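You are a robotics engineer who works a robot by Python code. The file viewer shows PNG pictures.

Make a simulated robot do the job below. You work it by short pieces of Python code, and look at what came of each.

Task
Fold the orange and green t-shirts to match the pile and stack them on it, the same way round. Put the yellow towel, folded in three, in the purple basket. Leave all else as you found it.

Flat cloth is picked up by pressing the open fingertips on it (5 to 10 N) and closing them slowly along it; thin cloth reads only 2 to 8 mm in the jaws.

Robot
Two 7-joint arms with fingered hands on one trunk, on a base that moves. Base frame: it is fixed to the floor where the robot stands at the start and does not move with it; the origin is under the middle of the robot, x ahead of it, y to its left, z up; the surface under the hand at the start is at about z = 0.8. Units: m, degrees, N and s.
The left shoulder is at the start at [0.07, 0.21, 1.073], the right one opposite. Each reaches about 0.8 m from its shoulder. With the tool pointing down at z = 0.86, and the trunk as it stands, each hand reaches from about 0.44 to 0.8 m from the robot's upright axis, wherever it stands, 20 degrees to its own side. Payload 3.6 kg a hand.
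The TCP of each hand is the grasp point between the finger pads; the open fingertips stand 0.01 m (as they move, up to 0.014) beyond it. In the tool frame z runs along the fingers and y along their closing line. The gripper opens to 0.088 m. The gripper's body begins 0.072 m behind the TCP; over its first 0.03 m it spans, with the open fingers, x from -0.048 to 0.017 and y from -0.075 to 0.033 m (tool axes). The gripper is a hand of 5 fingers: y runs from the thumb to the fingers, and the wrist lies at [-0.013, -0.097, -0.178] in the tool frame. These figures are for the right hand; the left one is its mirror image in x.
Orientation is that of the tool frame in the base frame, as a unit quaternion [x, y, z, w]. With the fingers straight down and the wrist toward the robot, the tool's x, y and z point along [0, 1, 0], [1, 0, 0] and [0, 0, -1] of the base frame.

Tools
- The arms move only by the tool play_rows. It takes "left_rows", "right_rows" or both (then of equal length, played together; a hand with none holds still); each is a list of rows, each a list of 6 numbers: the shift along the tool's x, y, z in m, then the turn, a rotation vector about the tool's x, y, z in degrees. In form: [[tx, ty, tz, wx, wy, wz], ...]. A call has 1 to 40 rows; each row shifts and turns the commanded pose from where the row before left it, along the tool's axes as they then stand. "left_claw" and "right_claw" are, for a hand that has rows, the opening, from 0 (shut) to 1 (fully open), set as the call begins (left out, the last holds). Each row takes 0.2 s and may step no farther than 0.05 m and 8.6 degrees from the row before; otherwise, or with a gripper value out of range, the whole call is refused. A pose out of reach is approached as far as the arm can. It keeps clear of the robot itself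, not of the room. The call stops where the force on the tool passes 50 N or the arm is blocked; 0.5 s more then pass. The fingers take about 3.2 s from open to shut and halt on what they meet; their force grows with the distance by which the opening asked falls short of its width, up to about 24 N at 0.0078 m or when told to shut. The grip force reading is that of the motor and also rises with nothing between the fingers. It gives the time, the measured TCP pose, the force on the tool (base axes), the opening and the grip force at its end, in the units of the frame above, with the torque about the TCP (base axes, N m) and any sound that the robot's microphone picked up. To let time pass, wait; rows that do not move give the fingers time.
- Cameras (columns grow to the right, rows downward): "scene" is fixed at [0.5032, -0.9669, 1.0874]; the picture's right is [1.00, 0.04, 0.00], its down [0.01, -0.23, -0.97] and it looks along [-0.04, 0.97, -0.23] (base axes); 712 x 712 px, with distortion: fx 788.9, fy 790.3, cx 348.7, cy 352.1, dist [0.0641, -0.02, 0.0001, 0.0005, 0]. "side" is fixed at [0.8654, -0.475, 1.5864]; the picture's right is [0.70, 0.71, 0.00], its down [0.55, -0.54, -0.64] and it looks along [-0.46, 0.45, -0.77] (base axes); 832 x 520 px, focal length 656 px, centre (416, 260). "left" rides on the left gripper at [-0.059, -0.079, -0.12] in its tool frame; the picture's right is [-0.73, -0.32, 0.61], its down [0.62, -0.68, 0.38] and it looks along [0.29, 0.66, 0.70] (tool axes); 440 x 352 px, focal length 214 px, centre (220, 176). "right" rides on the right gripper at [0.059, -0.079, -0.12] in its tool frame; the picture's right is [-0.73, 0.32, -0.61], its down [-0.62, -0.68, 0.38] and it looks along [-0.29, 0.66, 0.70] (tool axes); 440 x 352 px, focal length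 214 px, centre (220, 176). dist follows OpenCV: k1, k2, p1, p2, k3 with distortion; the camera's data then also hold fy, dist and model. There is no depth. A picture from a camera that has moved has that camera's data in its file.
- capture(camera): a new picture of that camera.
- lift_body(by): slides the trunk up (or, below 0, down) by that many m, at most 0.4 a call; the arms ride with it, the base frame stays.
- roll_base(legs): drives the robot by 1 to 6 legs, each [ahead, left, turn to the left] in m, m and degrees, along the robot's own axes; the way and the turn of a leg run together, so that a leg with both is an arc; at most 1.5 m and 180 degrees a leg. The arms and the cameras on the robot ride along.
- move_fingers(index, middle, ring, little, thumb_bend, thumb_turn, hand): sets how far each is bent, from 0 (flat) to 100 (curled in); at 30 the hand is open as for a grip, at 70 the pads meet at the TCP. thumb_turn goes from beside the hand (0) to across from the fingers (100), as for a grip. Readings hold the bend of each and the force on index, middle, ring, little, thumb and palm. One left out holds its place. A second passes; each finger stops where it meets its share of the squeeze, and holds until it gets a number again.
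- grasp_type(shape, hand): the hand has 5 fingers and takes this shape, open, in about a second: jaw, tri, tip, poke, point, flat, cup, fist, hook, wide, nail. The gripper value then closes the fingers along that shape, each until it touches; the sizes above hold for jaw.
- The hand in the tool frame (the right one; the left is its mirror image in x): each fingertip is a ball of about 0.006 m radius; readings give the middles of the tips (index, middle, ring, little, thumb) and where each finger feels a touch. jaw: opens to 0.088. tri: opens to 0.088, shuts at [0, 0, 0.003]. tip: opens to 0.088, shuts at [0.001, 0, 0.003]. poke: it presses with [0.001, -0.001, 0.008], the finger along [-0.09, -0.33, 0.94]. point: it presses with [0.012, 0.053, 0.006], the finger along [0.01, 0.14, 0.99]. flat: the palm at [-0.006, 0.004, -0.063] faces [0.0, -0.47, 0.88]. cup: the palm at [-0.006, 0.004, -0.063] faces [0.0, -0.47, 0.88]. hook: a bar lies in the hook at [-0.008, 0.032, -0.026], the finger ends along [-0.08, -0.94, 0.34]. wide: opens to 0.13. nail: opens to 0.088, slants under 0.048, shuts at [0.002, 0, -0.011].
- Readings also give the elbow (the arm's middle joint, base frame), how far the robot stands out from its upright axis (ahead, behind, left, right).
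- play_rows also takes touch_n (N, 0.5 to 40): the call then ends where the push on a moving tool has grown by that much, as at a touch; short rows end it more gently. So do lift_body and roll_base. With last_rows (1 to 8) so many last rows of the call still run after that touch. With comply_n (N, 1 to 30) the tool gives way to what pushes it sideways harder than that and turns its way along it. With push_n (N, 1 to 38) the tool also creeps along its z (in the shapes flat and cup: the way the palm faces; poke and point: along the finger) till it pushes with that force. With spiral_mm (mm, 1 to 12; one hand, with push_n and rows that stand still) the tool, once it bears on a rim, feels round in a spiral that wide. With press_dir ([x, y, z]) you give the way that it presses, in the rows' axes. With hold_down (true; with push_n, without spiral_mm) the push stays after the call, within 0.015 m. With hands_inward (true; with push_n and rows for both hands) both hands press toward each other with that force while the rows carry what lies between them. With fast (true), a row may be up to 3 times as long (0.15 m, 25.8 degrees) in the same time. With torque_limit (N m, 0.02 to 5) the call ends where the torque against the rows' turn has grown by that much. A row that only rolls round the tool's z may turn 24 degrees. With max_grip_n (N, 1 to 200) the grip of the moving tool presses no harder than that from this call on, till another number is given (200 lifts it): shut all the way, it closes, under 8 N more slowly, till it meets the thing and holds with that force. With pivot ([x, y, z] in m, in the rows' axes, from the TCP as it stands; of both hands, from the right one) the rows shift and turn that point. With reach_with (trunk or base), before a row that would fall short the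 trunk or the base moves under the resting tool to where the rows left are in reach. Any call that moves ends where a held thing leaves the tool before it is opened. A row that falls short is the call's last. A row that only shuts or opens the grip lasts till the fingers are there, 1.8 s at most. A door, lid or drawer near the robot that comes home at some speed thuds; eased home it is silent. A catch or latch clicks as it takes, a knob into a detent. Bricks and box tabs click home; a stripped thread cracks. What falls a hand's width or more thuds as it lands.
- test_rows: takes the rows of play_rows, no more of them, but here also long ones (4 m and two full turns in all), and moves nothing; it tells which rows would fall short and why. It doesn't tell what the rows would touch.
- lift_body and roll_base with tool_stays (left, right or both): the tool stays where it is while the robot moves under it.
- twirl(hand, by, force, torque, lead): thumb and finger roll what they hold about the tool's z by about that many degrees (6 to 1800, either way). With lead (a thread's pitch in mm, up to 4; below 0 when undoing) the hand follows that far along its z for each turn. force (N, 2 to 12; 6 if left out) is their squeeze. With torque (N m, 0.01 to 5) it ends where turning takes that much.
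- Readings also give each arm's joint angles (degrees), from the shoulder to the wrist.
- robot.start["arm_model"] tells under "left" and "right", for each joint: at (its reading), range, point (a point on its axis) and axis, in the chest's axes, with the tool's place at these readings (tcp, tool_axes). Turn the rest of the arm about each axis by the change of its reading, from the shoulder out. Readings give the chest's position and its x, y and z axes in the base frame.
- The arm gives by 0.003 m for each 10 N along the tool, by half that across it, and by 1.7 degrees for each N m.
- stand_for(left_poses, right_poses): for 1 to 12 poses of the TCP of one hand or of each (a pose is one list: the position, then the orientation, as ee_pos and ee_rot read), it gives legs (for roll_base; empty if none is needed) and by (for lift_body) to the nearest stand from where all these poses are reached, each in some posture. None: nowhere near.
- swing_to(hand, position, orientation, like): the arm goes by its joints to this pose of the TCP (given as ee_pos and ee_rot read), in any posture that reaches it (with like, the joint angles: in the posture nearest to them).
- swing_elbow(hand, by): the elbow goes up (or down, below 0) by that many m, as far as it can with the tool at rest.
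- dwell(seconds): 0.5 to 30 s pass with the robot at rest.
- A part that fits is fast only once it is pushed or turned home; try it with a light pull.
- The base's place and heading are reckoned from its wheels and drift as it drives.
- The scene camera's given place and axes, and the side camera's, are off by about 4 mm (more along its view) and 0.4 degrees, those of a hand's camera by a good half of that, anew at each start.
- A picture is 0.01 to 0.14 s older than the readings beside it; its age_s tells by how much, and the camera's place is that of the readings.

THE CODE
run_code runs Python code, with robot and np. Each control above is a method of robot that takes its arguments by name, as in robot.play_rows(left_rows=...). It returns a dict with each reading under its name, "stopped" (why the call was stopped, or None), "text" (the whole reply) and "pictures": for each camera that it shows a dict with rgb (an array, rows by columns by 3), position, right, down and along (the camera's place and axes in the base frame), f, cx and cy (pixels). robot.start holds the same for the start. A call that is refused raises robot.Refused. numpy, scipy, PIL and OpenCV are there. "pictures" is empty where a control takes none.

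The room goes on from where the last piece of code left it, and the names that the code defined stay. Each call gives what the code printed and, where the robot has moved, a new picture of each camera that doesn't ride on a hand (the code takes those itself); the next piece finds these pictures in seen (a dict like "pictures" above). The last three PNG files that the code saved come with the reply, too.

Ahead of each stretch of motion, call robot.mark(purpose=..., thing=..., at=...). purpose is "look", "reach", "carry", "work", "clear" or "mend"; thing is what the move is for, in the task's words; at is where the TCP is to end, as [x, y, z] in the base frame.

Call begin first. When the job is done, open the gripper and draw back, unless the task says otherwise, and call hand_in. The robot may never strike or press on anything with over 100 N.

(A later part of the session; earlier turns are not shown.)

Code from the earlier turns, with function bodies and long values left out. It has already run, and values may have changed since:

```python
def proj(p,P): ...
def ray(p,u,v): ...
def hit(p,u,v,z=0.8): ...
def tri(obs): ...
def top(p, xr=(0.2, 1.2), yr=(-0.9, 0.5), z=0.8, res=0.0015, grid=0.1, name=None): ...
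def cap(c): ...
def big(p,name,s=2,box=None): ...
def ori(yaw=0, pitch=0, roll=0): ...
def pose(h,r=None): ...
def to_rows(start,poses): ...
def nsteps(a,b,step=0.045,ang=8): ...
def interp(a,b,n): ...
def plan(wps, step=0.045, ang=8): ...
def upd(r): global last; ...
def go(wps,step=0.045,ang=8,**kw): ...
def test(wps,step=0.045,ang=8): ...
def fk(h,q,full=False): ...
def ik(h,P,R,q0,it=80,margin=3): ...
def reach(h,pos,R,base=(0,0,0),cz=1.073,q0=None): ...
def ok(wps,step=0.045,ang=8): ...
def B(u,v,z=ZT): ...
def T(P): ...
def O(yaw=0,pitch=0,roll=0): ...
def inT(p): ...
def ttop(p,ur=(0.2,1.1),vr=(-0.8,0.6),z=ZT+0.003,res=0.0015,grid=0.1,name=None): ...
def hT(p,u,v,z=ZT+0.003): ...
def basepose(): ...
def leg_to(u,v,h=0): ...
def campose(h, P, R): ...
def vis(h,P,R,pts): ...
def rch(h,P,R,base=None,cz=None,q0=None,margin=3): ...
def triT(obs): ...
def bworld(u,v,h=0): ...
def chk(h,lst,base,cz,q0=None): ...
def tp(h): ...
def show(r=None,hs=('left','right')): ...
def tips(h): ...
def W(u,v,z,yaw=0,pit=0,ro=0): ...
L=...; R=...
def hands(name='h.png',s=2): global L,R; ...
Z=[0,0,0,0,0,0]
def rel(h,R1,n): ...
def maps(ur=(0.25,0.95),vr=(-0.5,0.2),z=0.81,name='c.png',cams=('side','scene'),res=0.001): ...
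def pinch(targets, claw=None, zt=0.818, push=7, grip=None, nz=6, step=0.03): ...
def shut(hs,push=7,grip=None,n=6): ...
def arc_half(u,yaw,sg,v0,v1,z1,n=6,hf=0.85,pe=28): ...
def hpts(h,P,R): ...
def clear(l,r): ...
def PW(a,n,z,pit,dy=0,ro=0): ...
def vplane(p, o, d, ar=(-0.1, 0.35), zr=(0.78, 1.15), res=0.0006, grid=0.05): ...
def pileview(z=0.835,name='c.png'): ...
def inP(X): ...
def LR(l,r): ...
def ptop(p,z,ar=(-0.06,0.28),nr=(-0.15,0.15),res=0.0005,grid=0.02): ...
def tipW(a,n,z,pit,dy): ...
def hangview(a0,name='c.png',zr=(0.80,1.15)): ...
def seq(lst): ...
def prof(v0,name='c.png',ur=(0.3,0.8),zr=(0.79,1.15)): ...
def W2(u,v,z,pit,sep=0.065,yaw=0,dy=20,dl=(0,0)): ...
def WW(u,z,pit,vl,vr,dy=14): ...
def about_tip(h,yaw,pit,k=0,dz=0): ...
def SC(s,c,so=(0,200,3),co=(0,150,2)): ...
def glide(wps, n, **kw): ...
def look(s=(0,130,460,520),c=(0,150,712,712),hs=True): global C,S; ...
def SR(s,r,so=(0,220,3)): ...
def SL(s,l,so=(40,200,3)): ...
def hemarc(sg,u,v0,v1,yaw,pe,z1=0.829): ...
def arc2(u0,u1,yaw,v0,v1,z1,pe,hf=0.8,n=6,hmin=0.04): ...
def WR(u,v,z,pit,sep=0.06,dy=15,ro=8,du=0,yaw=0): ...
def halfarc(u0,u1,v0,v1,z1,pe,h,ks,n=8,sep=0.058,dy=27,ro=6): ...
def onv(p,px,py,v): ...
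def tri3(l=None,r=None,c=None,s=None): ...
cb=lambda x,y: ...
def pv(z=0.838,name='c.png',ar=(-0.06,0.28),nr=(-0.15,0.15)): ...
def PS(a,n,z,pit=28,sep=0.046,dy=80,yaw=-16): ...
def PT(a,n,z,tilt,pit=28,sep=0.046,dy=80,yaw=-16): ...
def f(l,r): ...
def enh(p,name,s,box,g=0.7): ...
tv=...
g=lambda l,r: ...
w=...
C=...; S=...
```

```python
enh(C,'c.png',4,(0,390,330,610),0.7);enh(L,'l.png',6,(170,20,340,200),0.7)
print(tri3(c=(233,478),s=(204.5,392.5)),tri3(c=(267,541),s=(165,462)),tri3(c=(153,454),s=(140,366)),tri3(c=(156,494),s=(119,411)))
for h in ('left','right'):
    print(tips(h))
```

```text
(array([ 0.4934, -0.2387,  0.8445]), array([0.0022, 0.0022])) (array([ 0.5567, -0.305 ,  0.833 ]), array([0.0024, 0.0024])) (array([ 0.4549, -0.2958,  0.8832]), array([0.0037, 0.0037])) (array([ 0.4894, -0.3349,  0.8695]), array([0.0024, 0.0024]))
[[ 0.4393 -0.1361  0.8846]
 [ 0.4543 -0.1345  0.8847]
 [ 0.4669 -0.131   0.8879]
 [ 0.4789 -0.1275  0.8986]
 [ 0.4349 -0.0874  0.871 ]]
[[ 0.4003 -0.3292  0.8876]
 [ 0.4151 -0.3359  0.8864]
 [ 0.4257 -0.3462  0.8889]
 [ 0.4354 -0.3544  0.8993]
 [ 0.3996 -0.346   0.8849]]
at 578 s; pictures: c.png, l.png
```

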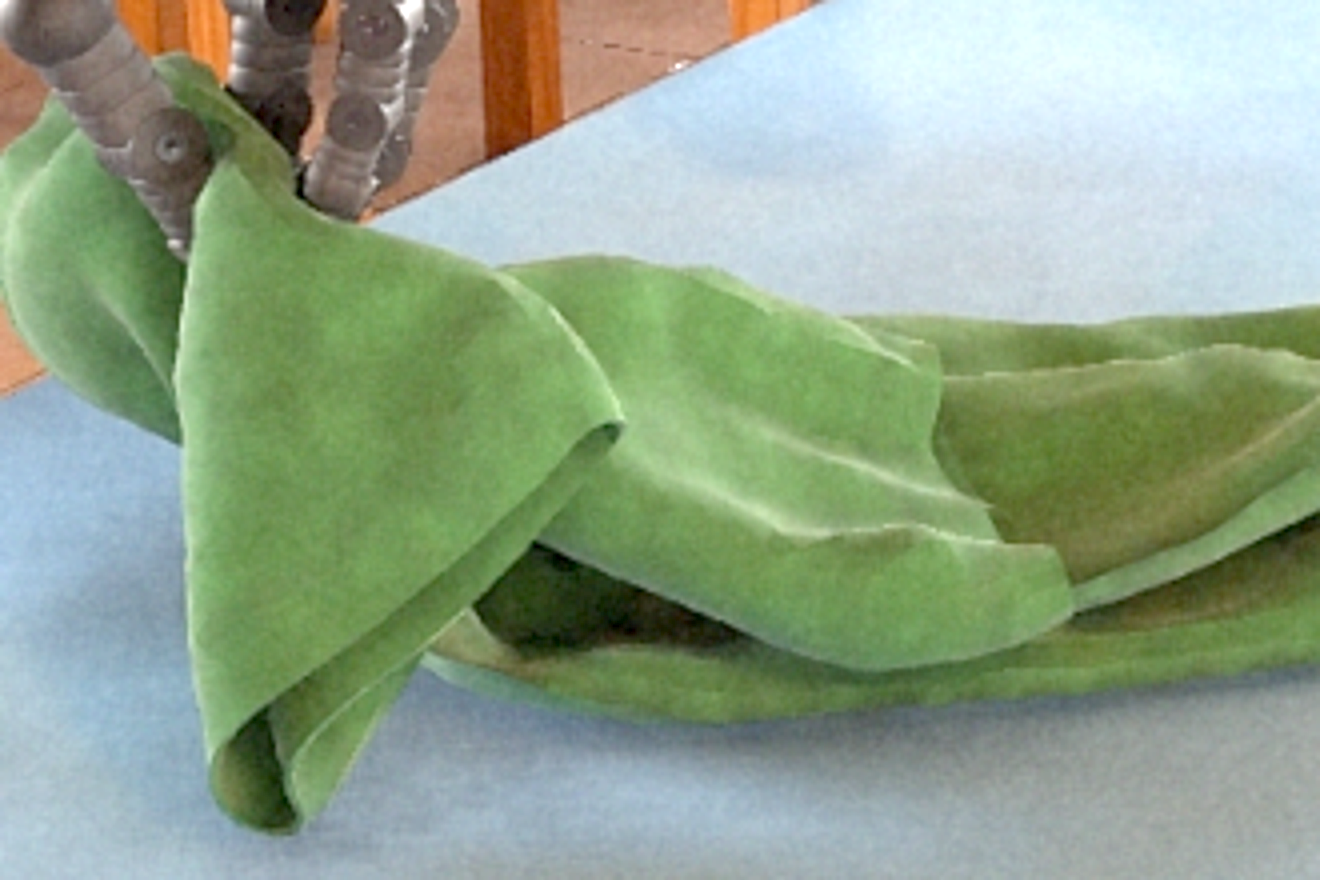

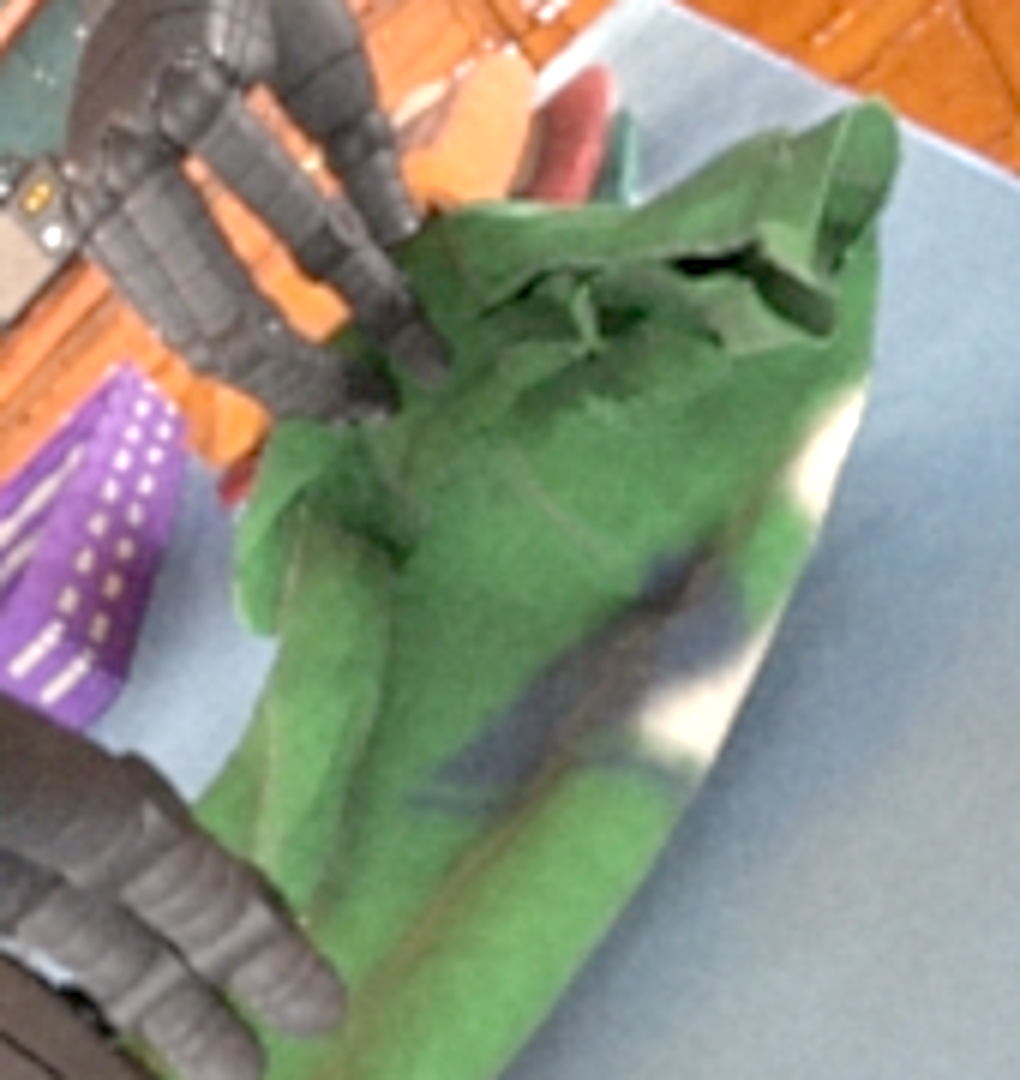

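```python
def poly(pts,n=40):
    pts=np.array(pts,float);t=np.linspace(0,len(pts)-1,n)
    return np.c_[np.interp(t,range(len(pts)),pts[:,0]),np.interp(t,range(len(pts)),pts[:,1])]
Se=poly([(110+x/4,250+y/4) for x,y in [(50,492),(110,465),(170,468),(230,487),(300,518),(378,570)]])
for x,y in [(390,580),(385,680),(355,780),(320,900)]:
    best=min((triT([(L,170+x/6,20+y/6),(S,*s)]) for s in Se),key=lambda t:t[1].sum());print(best)
Ce=poly([(x/4,390+y/4) for x,y in [(500,268),(600,255),(700,266),(830,315),(935,345)]])
for c in Ce[::8]:
    best=min((triT([(C,*c),(S,*s)]) for s in Se),key=lambda t:t[1].sum());print('C',best)
for yaw in (-45,-60,-75):
    print(yaw,clear(W(0.465,-0.295,0.858,yaw,25),pose('right')),clear(W(0.475,-0.285,0.853,yaw,25),pose('right')))
```

```text
(array([ 0.4355, -0.3013,  0.8629]), array([0.0003, 0.0003]))
(array([ 0.4461, -0.2792,  0.8536]), array([0.0004, 0.0004]))
(array([ 0.4622, -0.2608,  0.8465]), array([0.0001, 0.0001]))
(array([ 0.4828, -0.2437,  0.8359]), array([0.0002, 0.0002]))
C (array([ 0.4519, -0.3182,  0.8857]), array([0.0009, 0.0009]))
C (array([ 0.4505, -0.2939,  0.8795]), array([0., 0.]))
C (array([ 0.4578, -0.2785,  0.8738]), array([0.0003, 0.0003]))
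C (array([ 0.4687, -0.2632,  0.8643]), array([0.0005, 0.0005]))
C (array([ 0.4815, -0.2505,  0.8549]), array([0.0007, 0.0007]))
-45 0.024 0.037
-60 0.025 0.038
-75 0.026 0.041
at 578 s; pictures: none, as the robot has not moved
```

```python
w={'left':[W(0.44,-0.21,0.885,-55,26),W(0.446,-0.272,0.864,-42,30),W(0.469,-0.294,0.863,-42,30)]}
print(clear(w['left'][-1],pose('right')))
if ok(w,0.02):
    robot.mark(purpose='reach',thing='green t-shirt',at=list(B(0.469,-0.294,0.863)))
    go(w,0.02,left_claw=0.5)
    print(tips('left'))
    hands();enh(L,'l.png',4,(150,120,400,320),0.7)
```

```text
0.028
t 581.8 stopped None base [ 0.075 -0.211  0.05 ] cz 1.3997
  left [ 0.4682 -0.294   0.8639] F [-0.1 -2.1 -1.3] open 0.0438 g 0.0 ff [0.0, 0.1, 0.0, 0.0, 0.0, 0.0] q [19, 18, -81, 77, 115, 25, -79]
[[ 0.4843 -0.3153  0.8753]
 [ 0.4935 -0.3032  0.8752]
 [ 0.5023 -0.2938  0.8782]
 [ 0.5078 -0.2815  0.8874]
 [ 0.4504 -0.2775  0.8474]]
at 582 s; pictures: scene, side, h.png, l.png
```

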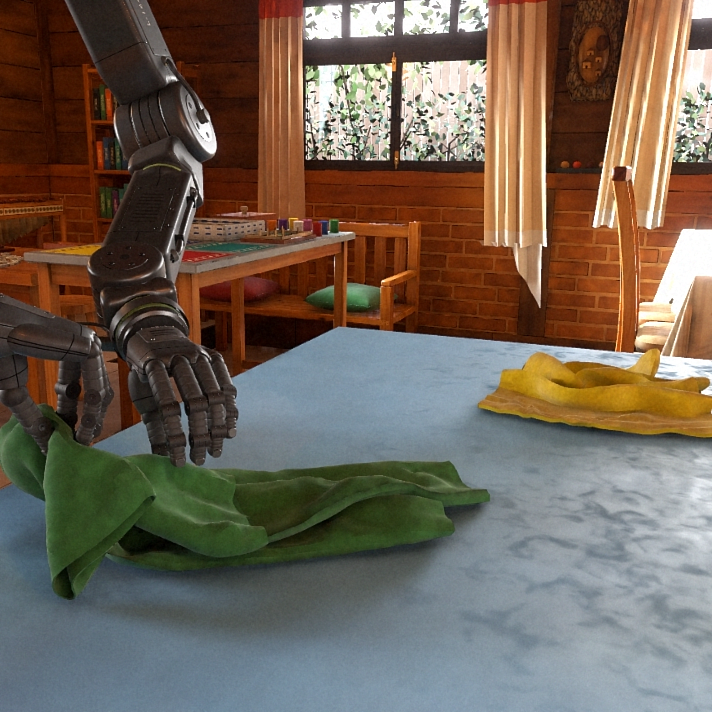

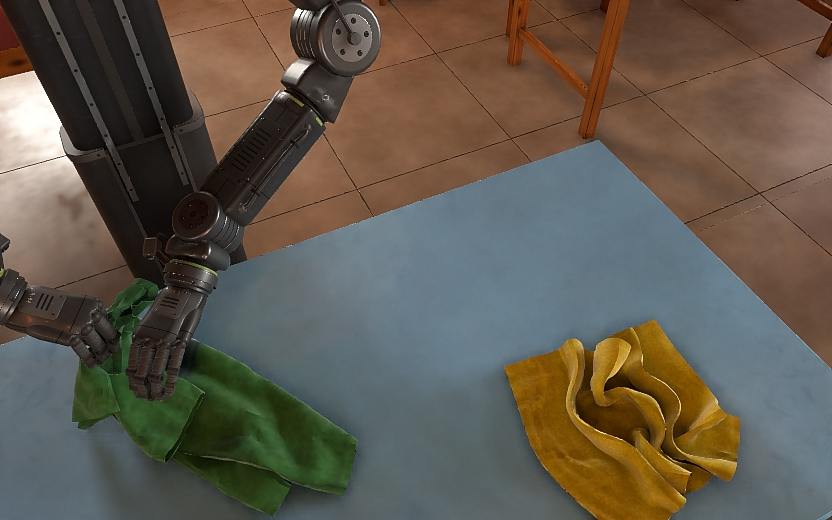

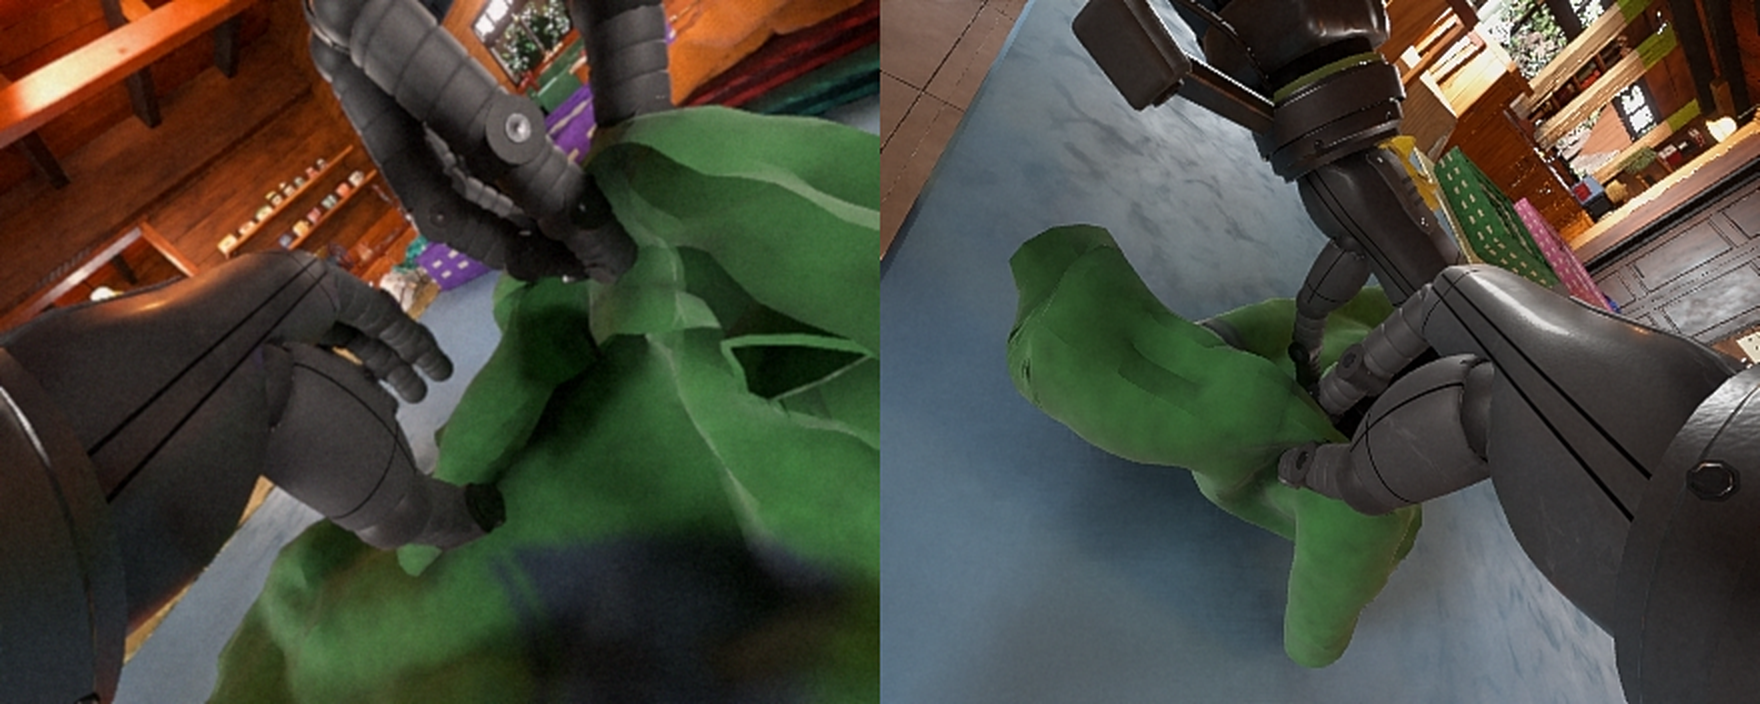

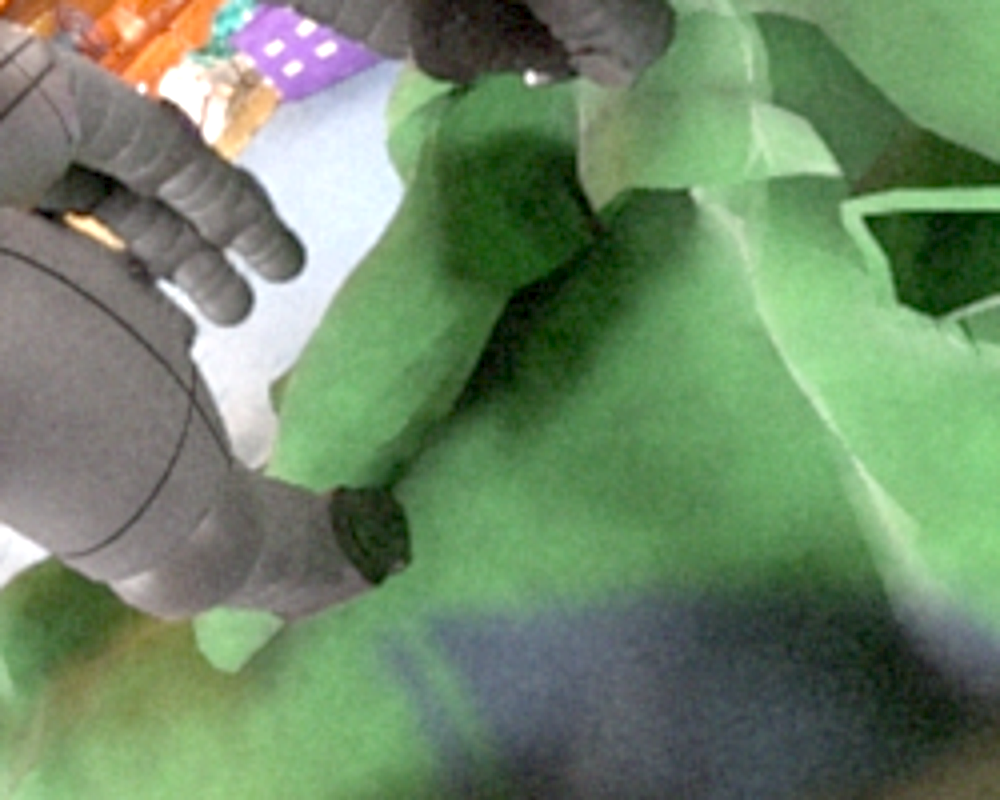

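```python
glide({'left':W(0.476,-0.302,0.857,-42,30)},4,left_claw=0,max_grip_n=14)
upd(robot.play_rows(left_rows=[Z]*2,left_claw=0,max_grip_n=14));show(hs=('left',))
hands()
```

```text
t 583.2 stopped None base [ 0.075 -0.211  0.05 ] cz 1.3997
  left [ 0.4766 -0.3018  0.8566] F [ 0.7 -2.3 -1.3] open 0.0114 g 0.0 ff [0.0, 0.0, 0.1, 0.0, 0.1, 0.0] q [20, 15, -80, 72, 112, 24, -76]
t 584.5 stopped None base [ 0.075 -0.211  0.05 ] cz 1.3997
  left [ 0.4765 -0.302   0.8567] F [ 0.6 -2.4 -1.4] open 0.0 g 14.2 ff [0.0, 0.1, 0.0, 0.0, 0.0, 0.0] q [20, 15, -80, 72, 112, 24, -76]
at 585 s; pictures: scene, side, h.png
```

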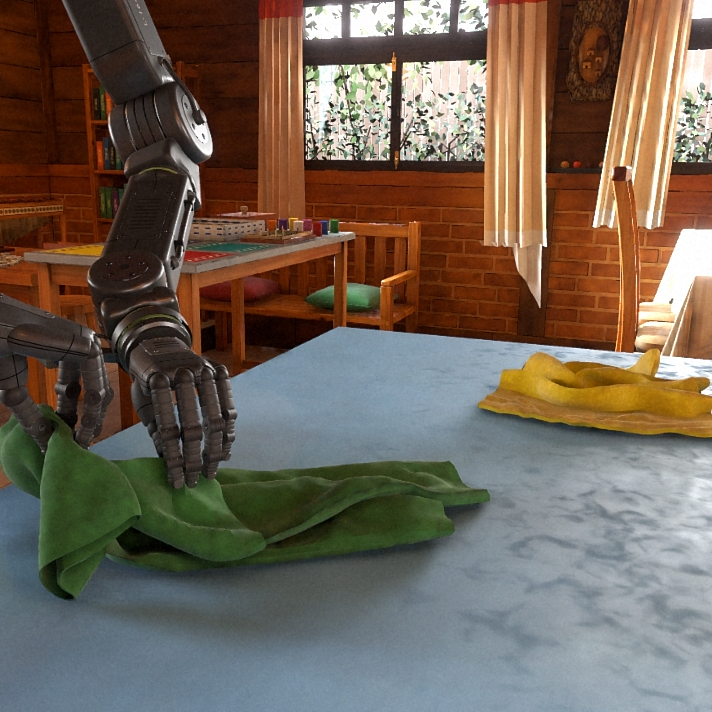

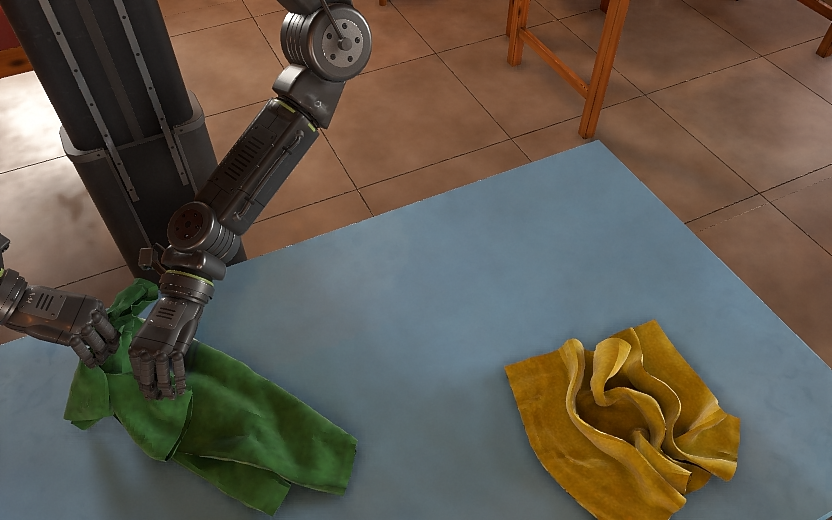

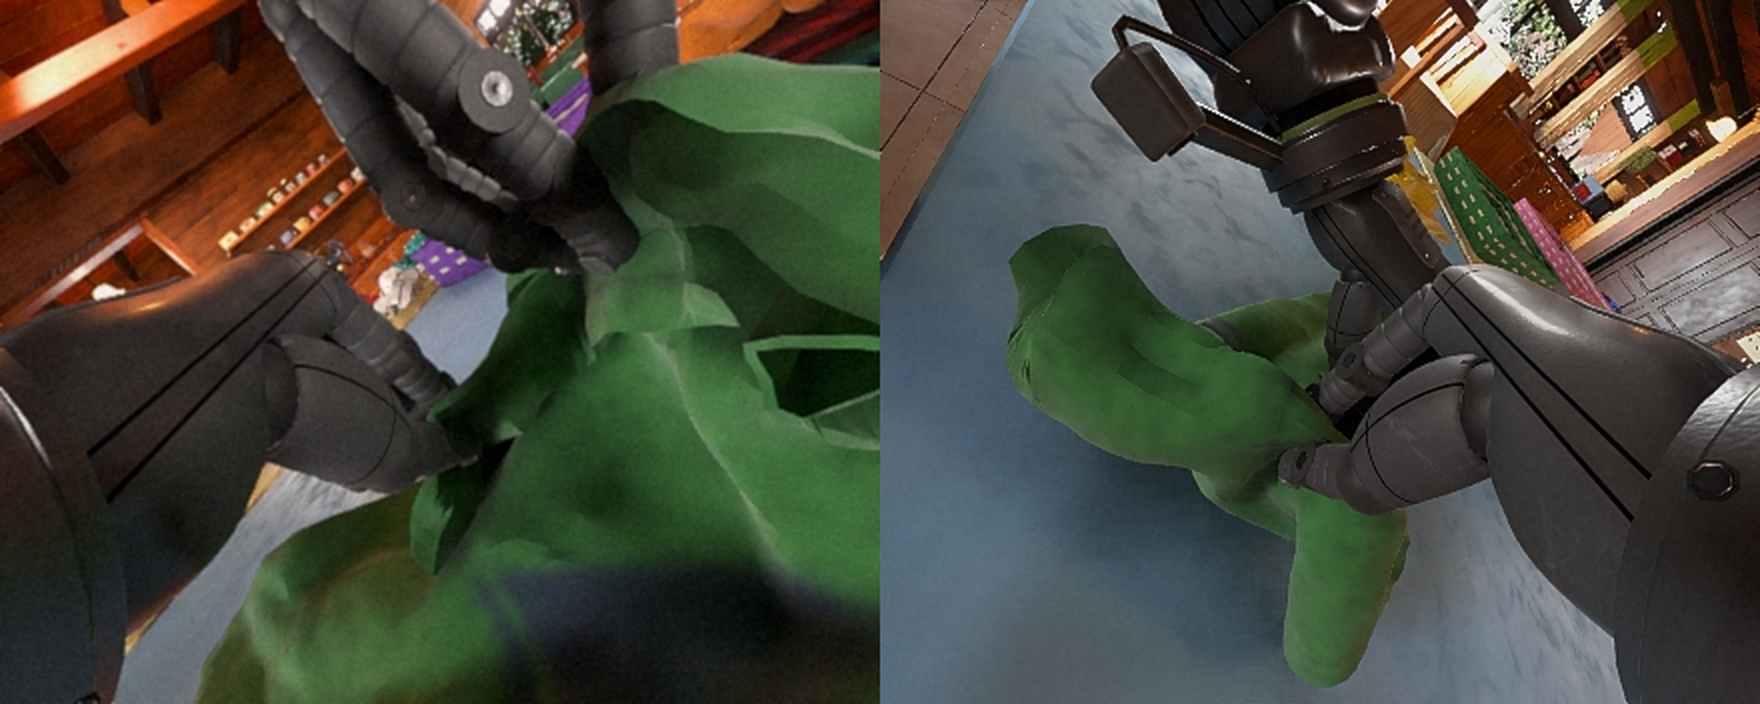

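```python
w={'right':[W(0.405,-0.37,0.84,60,5)],'left':[W(0.474,-0.315,0.85,-42,30)]}
print(clear(w['left'][-1],w['right'][-1]))
robot.mark(purpose='work',thing='green t-shirt',at=list(B(0.45,-0.1,0.88)))
if ok(w,0.02):
    go(w,0.02)
    upd(robot.play_rows(right_rows=[Z]*4,right_claw=0.4))
    w={'right':[W(0.405,-0.372,0.90,62,3),W(0.41,-0.375,0.92,66,0),W(0.415,-0.37,0.93,70,0),W(0.42,-0.36,0.93,72,0)],
       'left':[W(0.472,-0.305,0.865,-42,30),W(0.465,-0.26,0.92,-42,28),W(0.455,-0.17,0.935,-42,24),W(0.45,-0.10,0.89,-42,20)]}
    if ok(w,0.025):
        go(w,0.025)
        hands();S=cap('side');C=cap('scene');enh(S,'s.png',3.5,(80,230,400,520),0.7)
```

```text
0.035
t 586.5 stopped None base [ 0.075 -0.211  0.05 ] cz 1.3997
  right [ 0.4051 -0.3701  0.8403] F [0.3 0.2 0.6] open 0.0 g 13.5 ff [0.0, 0.0, 0.0, 0.1, 0.0, 0.0] q [24, 52, -83, 95, 40, -9, -3]
  left [ 0.4739 -0.3149  0.8497] F [ 0.6 -2.6 -1.1] open 0.0 g 13.8 ff [0.0, 0.0, 0.0, 0.0, 0.1, 0.1] q [20, 12, -80, 69, 109, 24, -74]
t 593.2 stopped None base [ 0.075 -0.211  0.05 ] cz 1.3999
  right [ 0.4194 -0.3586  0.9299] F [ 0.7 -1.1 -0.9] open 0.0354 g 0.0 ff [0.0, 0.0, 0.0, 0.0, 0.0, 0.0] q [44, 58, -94, 110, 60, -25, -16]
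  left [ 0.4491 -0.1006  0.8909] F [ 0.2 -1.1 -1.7] open 0.0 g 14.2 ff [0.0, 0.0, 0.0, 0.0, 0.1, 0.0] q [22, 50, -83, 101, 134, 20, -88]
at 593 s; pictures: scene, side, h.png, s.png
```

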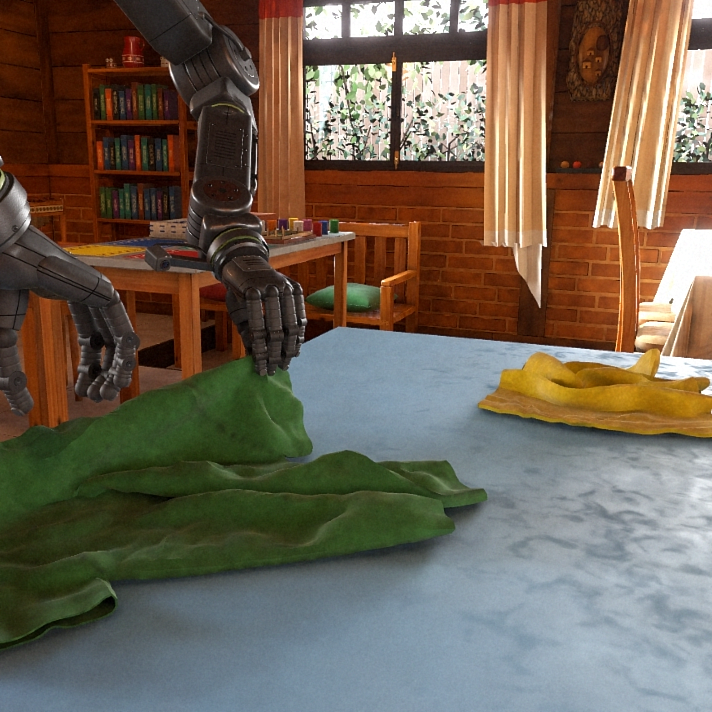

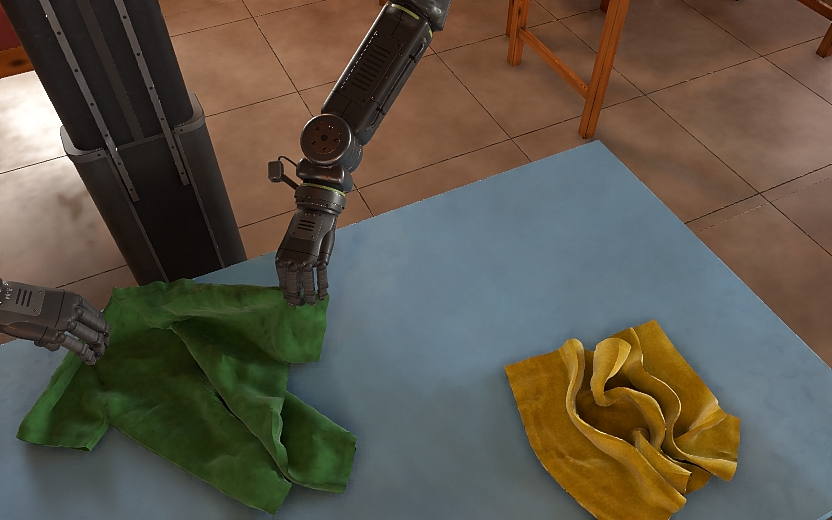

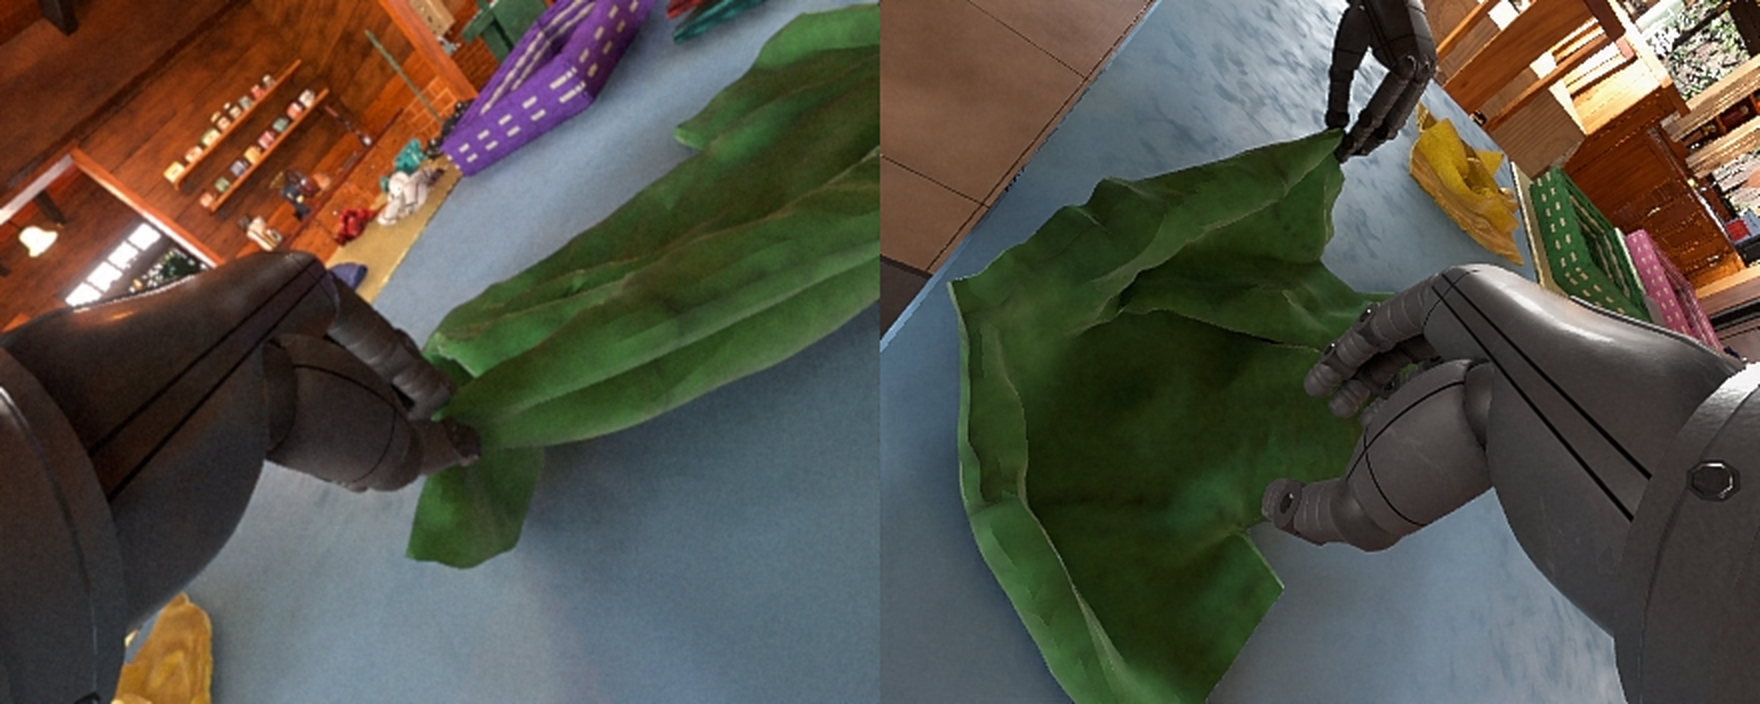

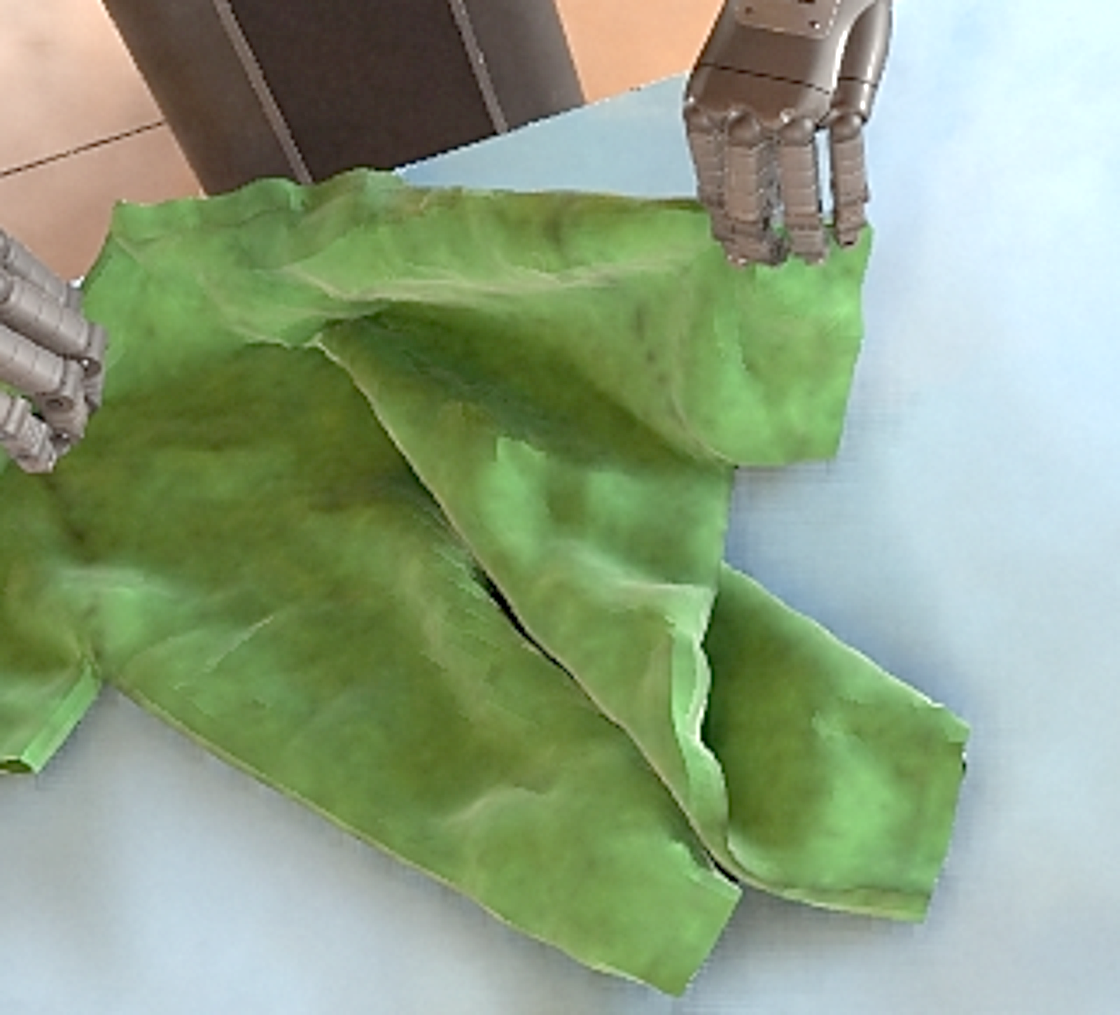

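```python
tv((0.28,0.62),(-0.52,-0.2),0.812,0.0005,[R,S])
print(tri3(r=(1283,588),s=(88,451)),tri3(r=(1246,533),s=(107,423)))
print(hT(S,17,437,0.806),hT(S,88,451,0.806),hT(S,55,372,0.82))
```

```text
(array([ 0.4917, -0.396 ,  0.8093]), array([0.0044, 0.0044])) (array([ 0.4628, -0.3697,  0.8074]), array([0.0052, 0.0052]))
[ 0.4305 -0.4708  0.806 ] [ 0.4887 -0.3926  0.806 ] [ 0.3638 -0.4122  0.82  ]
at 593 s; pictures: c.png
```

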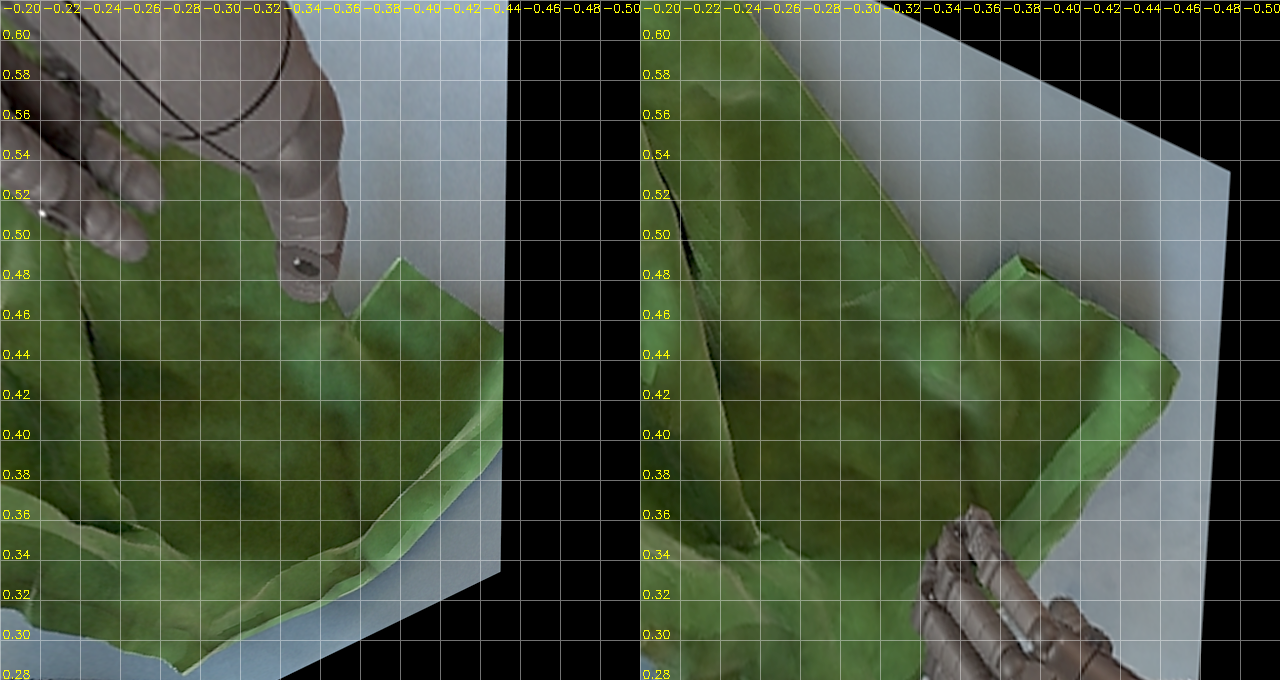

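```python
w={'right':[W(0.40,-0.42,0.87,52,5),W(0.393,-0.429,0.835,47,5),W(0.393,-0.429,0.815,47,5)]}
if ok(w,0.025):
    robot.mark(purpose='reach',thing='green t-shirt',at=list(B(0.393,-0.429,0.813)))
    go(w,0.025,right_claw=0.45)
    hands('h0.png')
    upd(robot.play_rows(right_rows=[Z]*4,push_n=6));show(hs=('right',))
    shut(['right'],push=6,grip=14)
    hands()
```

```text
t 595.2 stopped None base [ 0.075 -0.211  0.05 ] cz 1.3999
  right [ 0.3938 -0.43    0.8152] F [ 0.4 -1.2  0.1] open 0.0392 g 0.0 ff [0.0, 0.0, 0.0, 0.1, 0.0, 0.0] q [8, 54, -67, 90, 30, -4, 8]
t 596.3 stopped None base [ 0.075 -0.211  0.05 ] cz 1.4001
  right [ 0.3942 -0.429   0.8118] F [-0.5 -1.4 10.8] open 0.0394 g 0.1 ff [0.1, 0.0, 0.0, 0.0, 10.4, 0.0] q [9, 54, -68, 89, 30, -4, 8]
t 599.6 stopped None base [ 0.075 -0.211  0.05 ] cz 1.3999
  right [ 0.394  -0.4289  0.8118] F [ 0.4 -1.   5.3] open 0.0 g 13.6 ff [0.1, 0.1, 0.1, 0.0, 3.6, 0.1] q [8, 54, -68, 89, 30, -4, 8]
at 600 s; pictures: scene, side, h0.png, h.png
```

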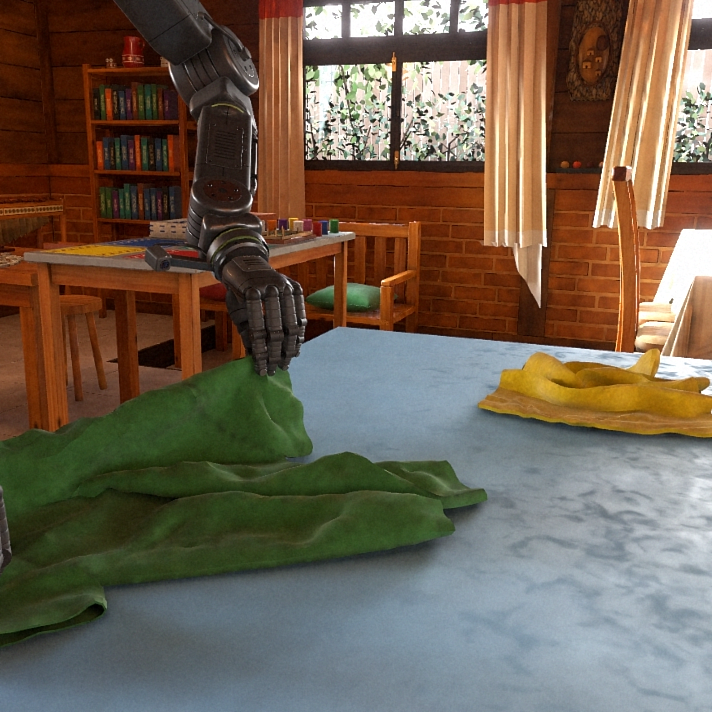

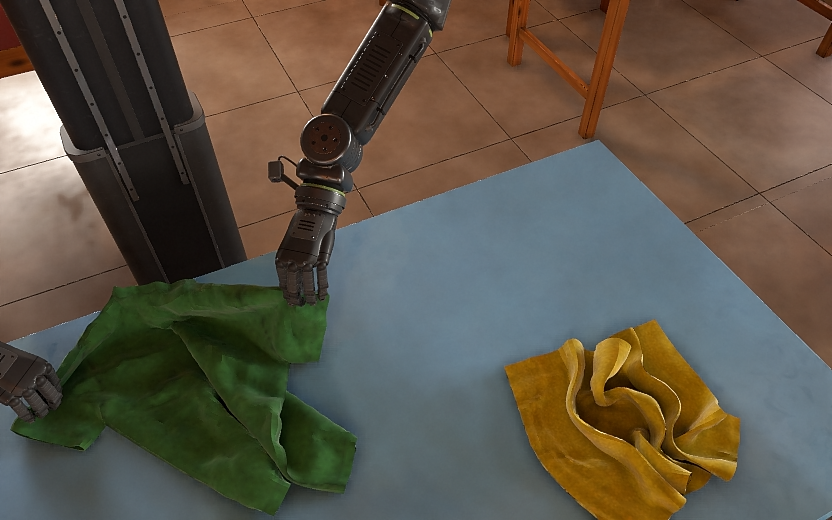

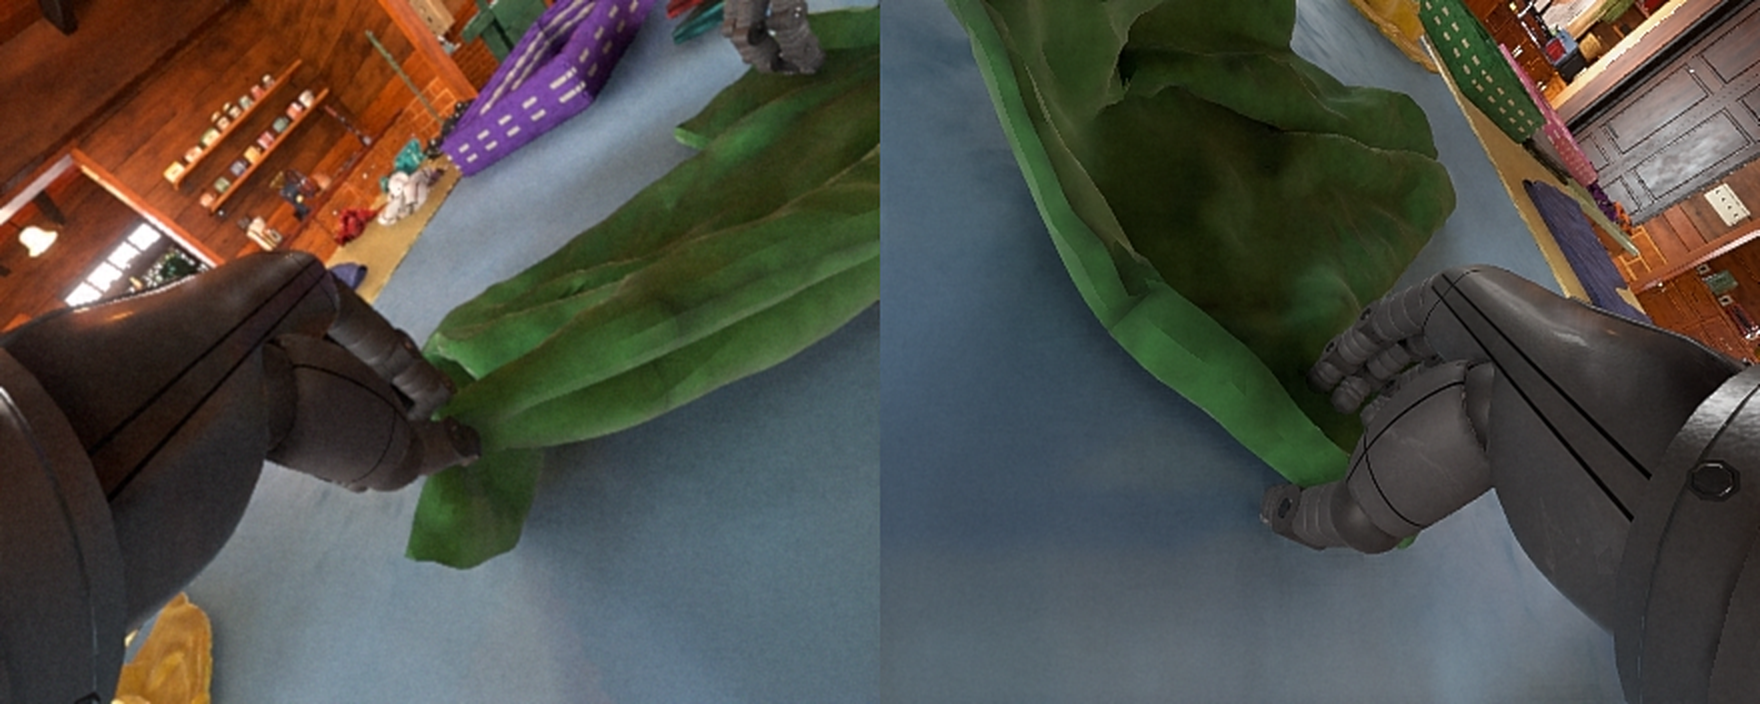

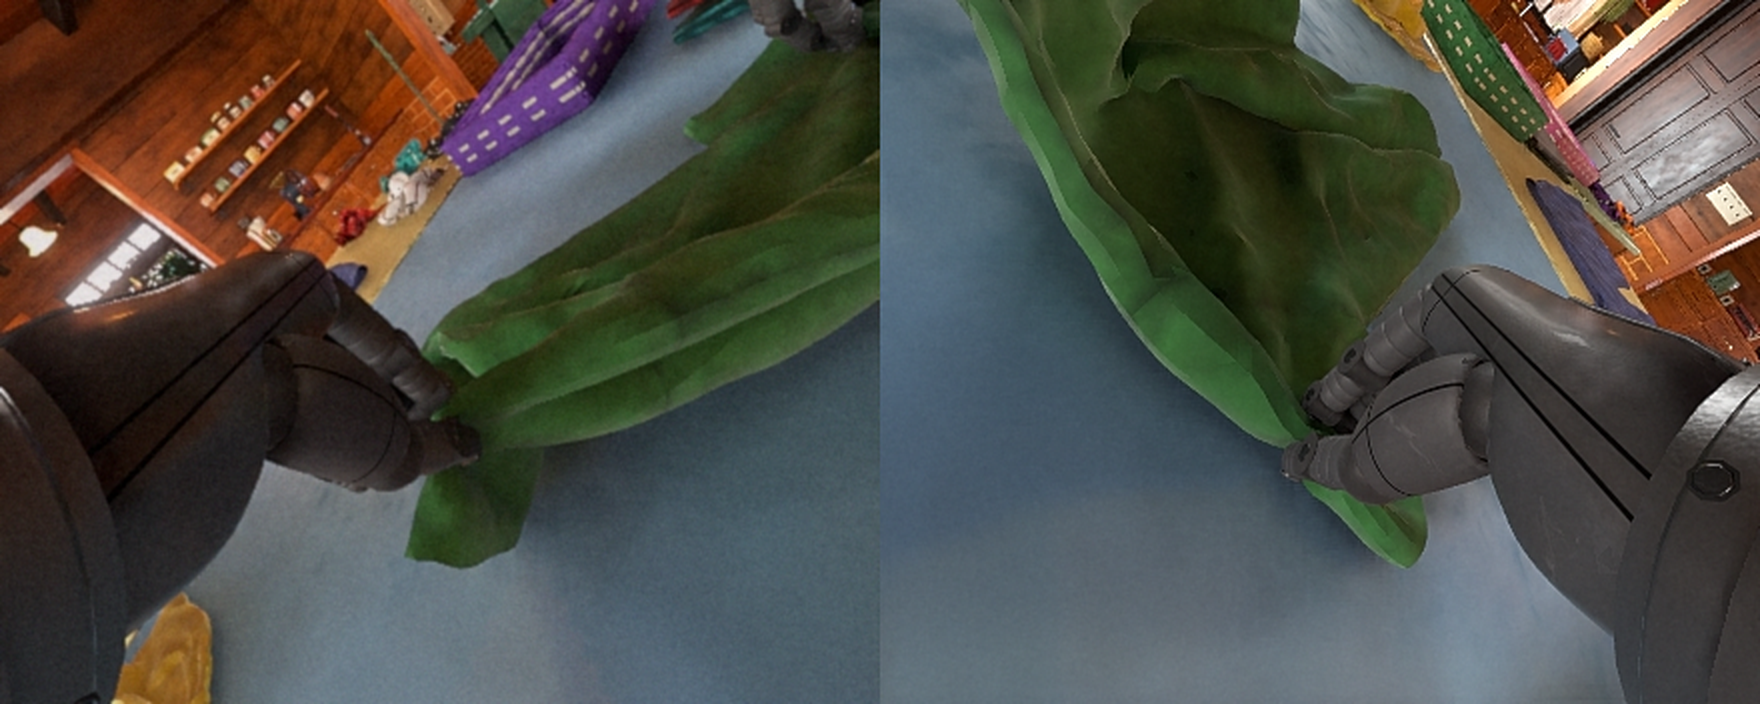

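```python
vc=-0.2
def HG(u,z,pit,sep=0.178,dy=30): return WR(u,vc,z,pit,sep,dy,0)
w=seq([{'left':W(0.455,-0.08,0.94,-40,22),'right':W(0.42,-0.415,0.90,42,15)},HG(0.50,1.03,30,0.172,35),HG(0.62,1.16,45,0.176),HG(0.76,1.24,55,0.178,25)])
if ok(w,0.035):
    robot.mark(purpose='work',thing='green t-shirt',at=list(B(0.76,-0.02,1.24)))
    go(w,0.035)
    hands()
```

```text
t 605.0 stopped None base [ 0.075 -0.211  0.05 ] cz 1.4001
  left [ 0.7578 -0.021   1.2414] F [ 2.  -4.  -2.4] open 0.0 g 14.4 ff [0.0, 0.1, 0.0, 0.0, 0.0, 0.0] q [51, 50, -59, 91, 141, 10, -75]
  right [ 0.7588 -0.3789  1.2395] F [ 0.1 -3.2  0.4] open 0.0 g 15.0 ff [0.0, 0.1, 0.0, 0.0, 0.1, 0.1] q [36, 37, -33, 92, 33, -13, 15]
at 606 s; pictures: scene, side, h.png
```

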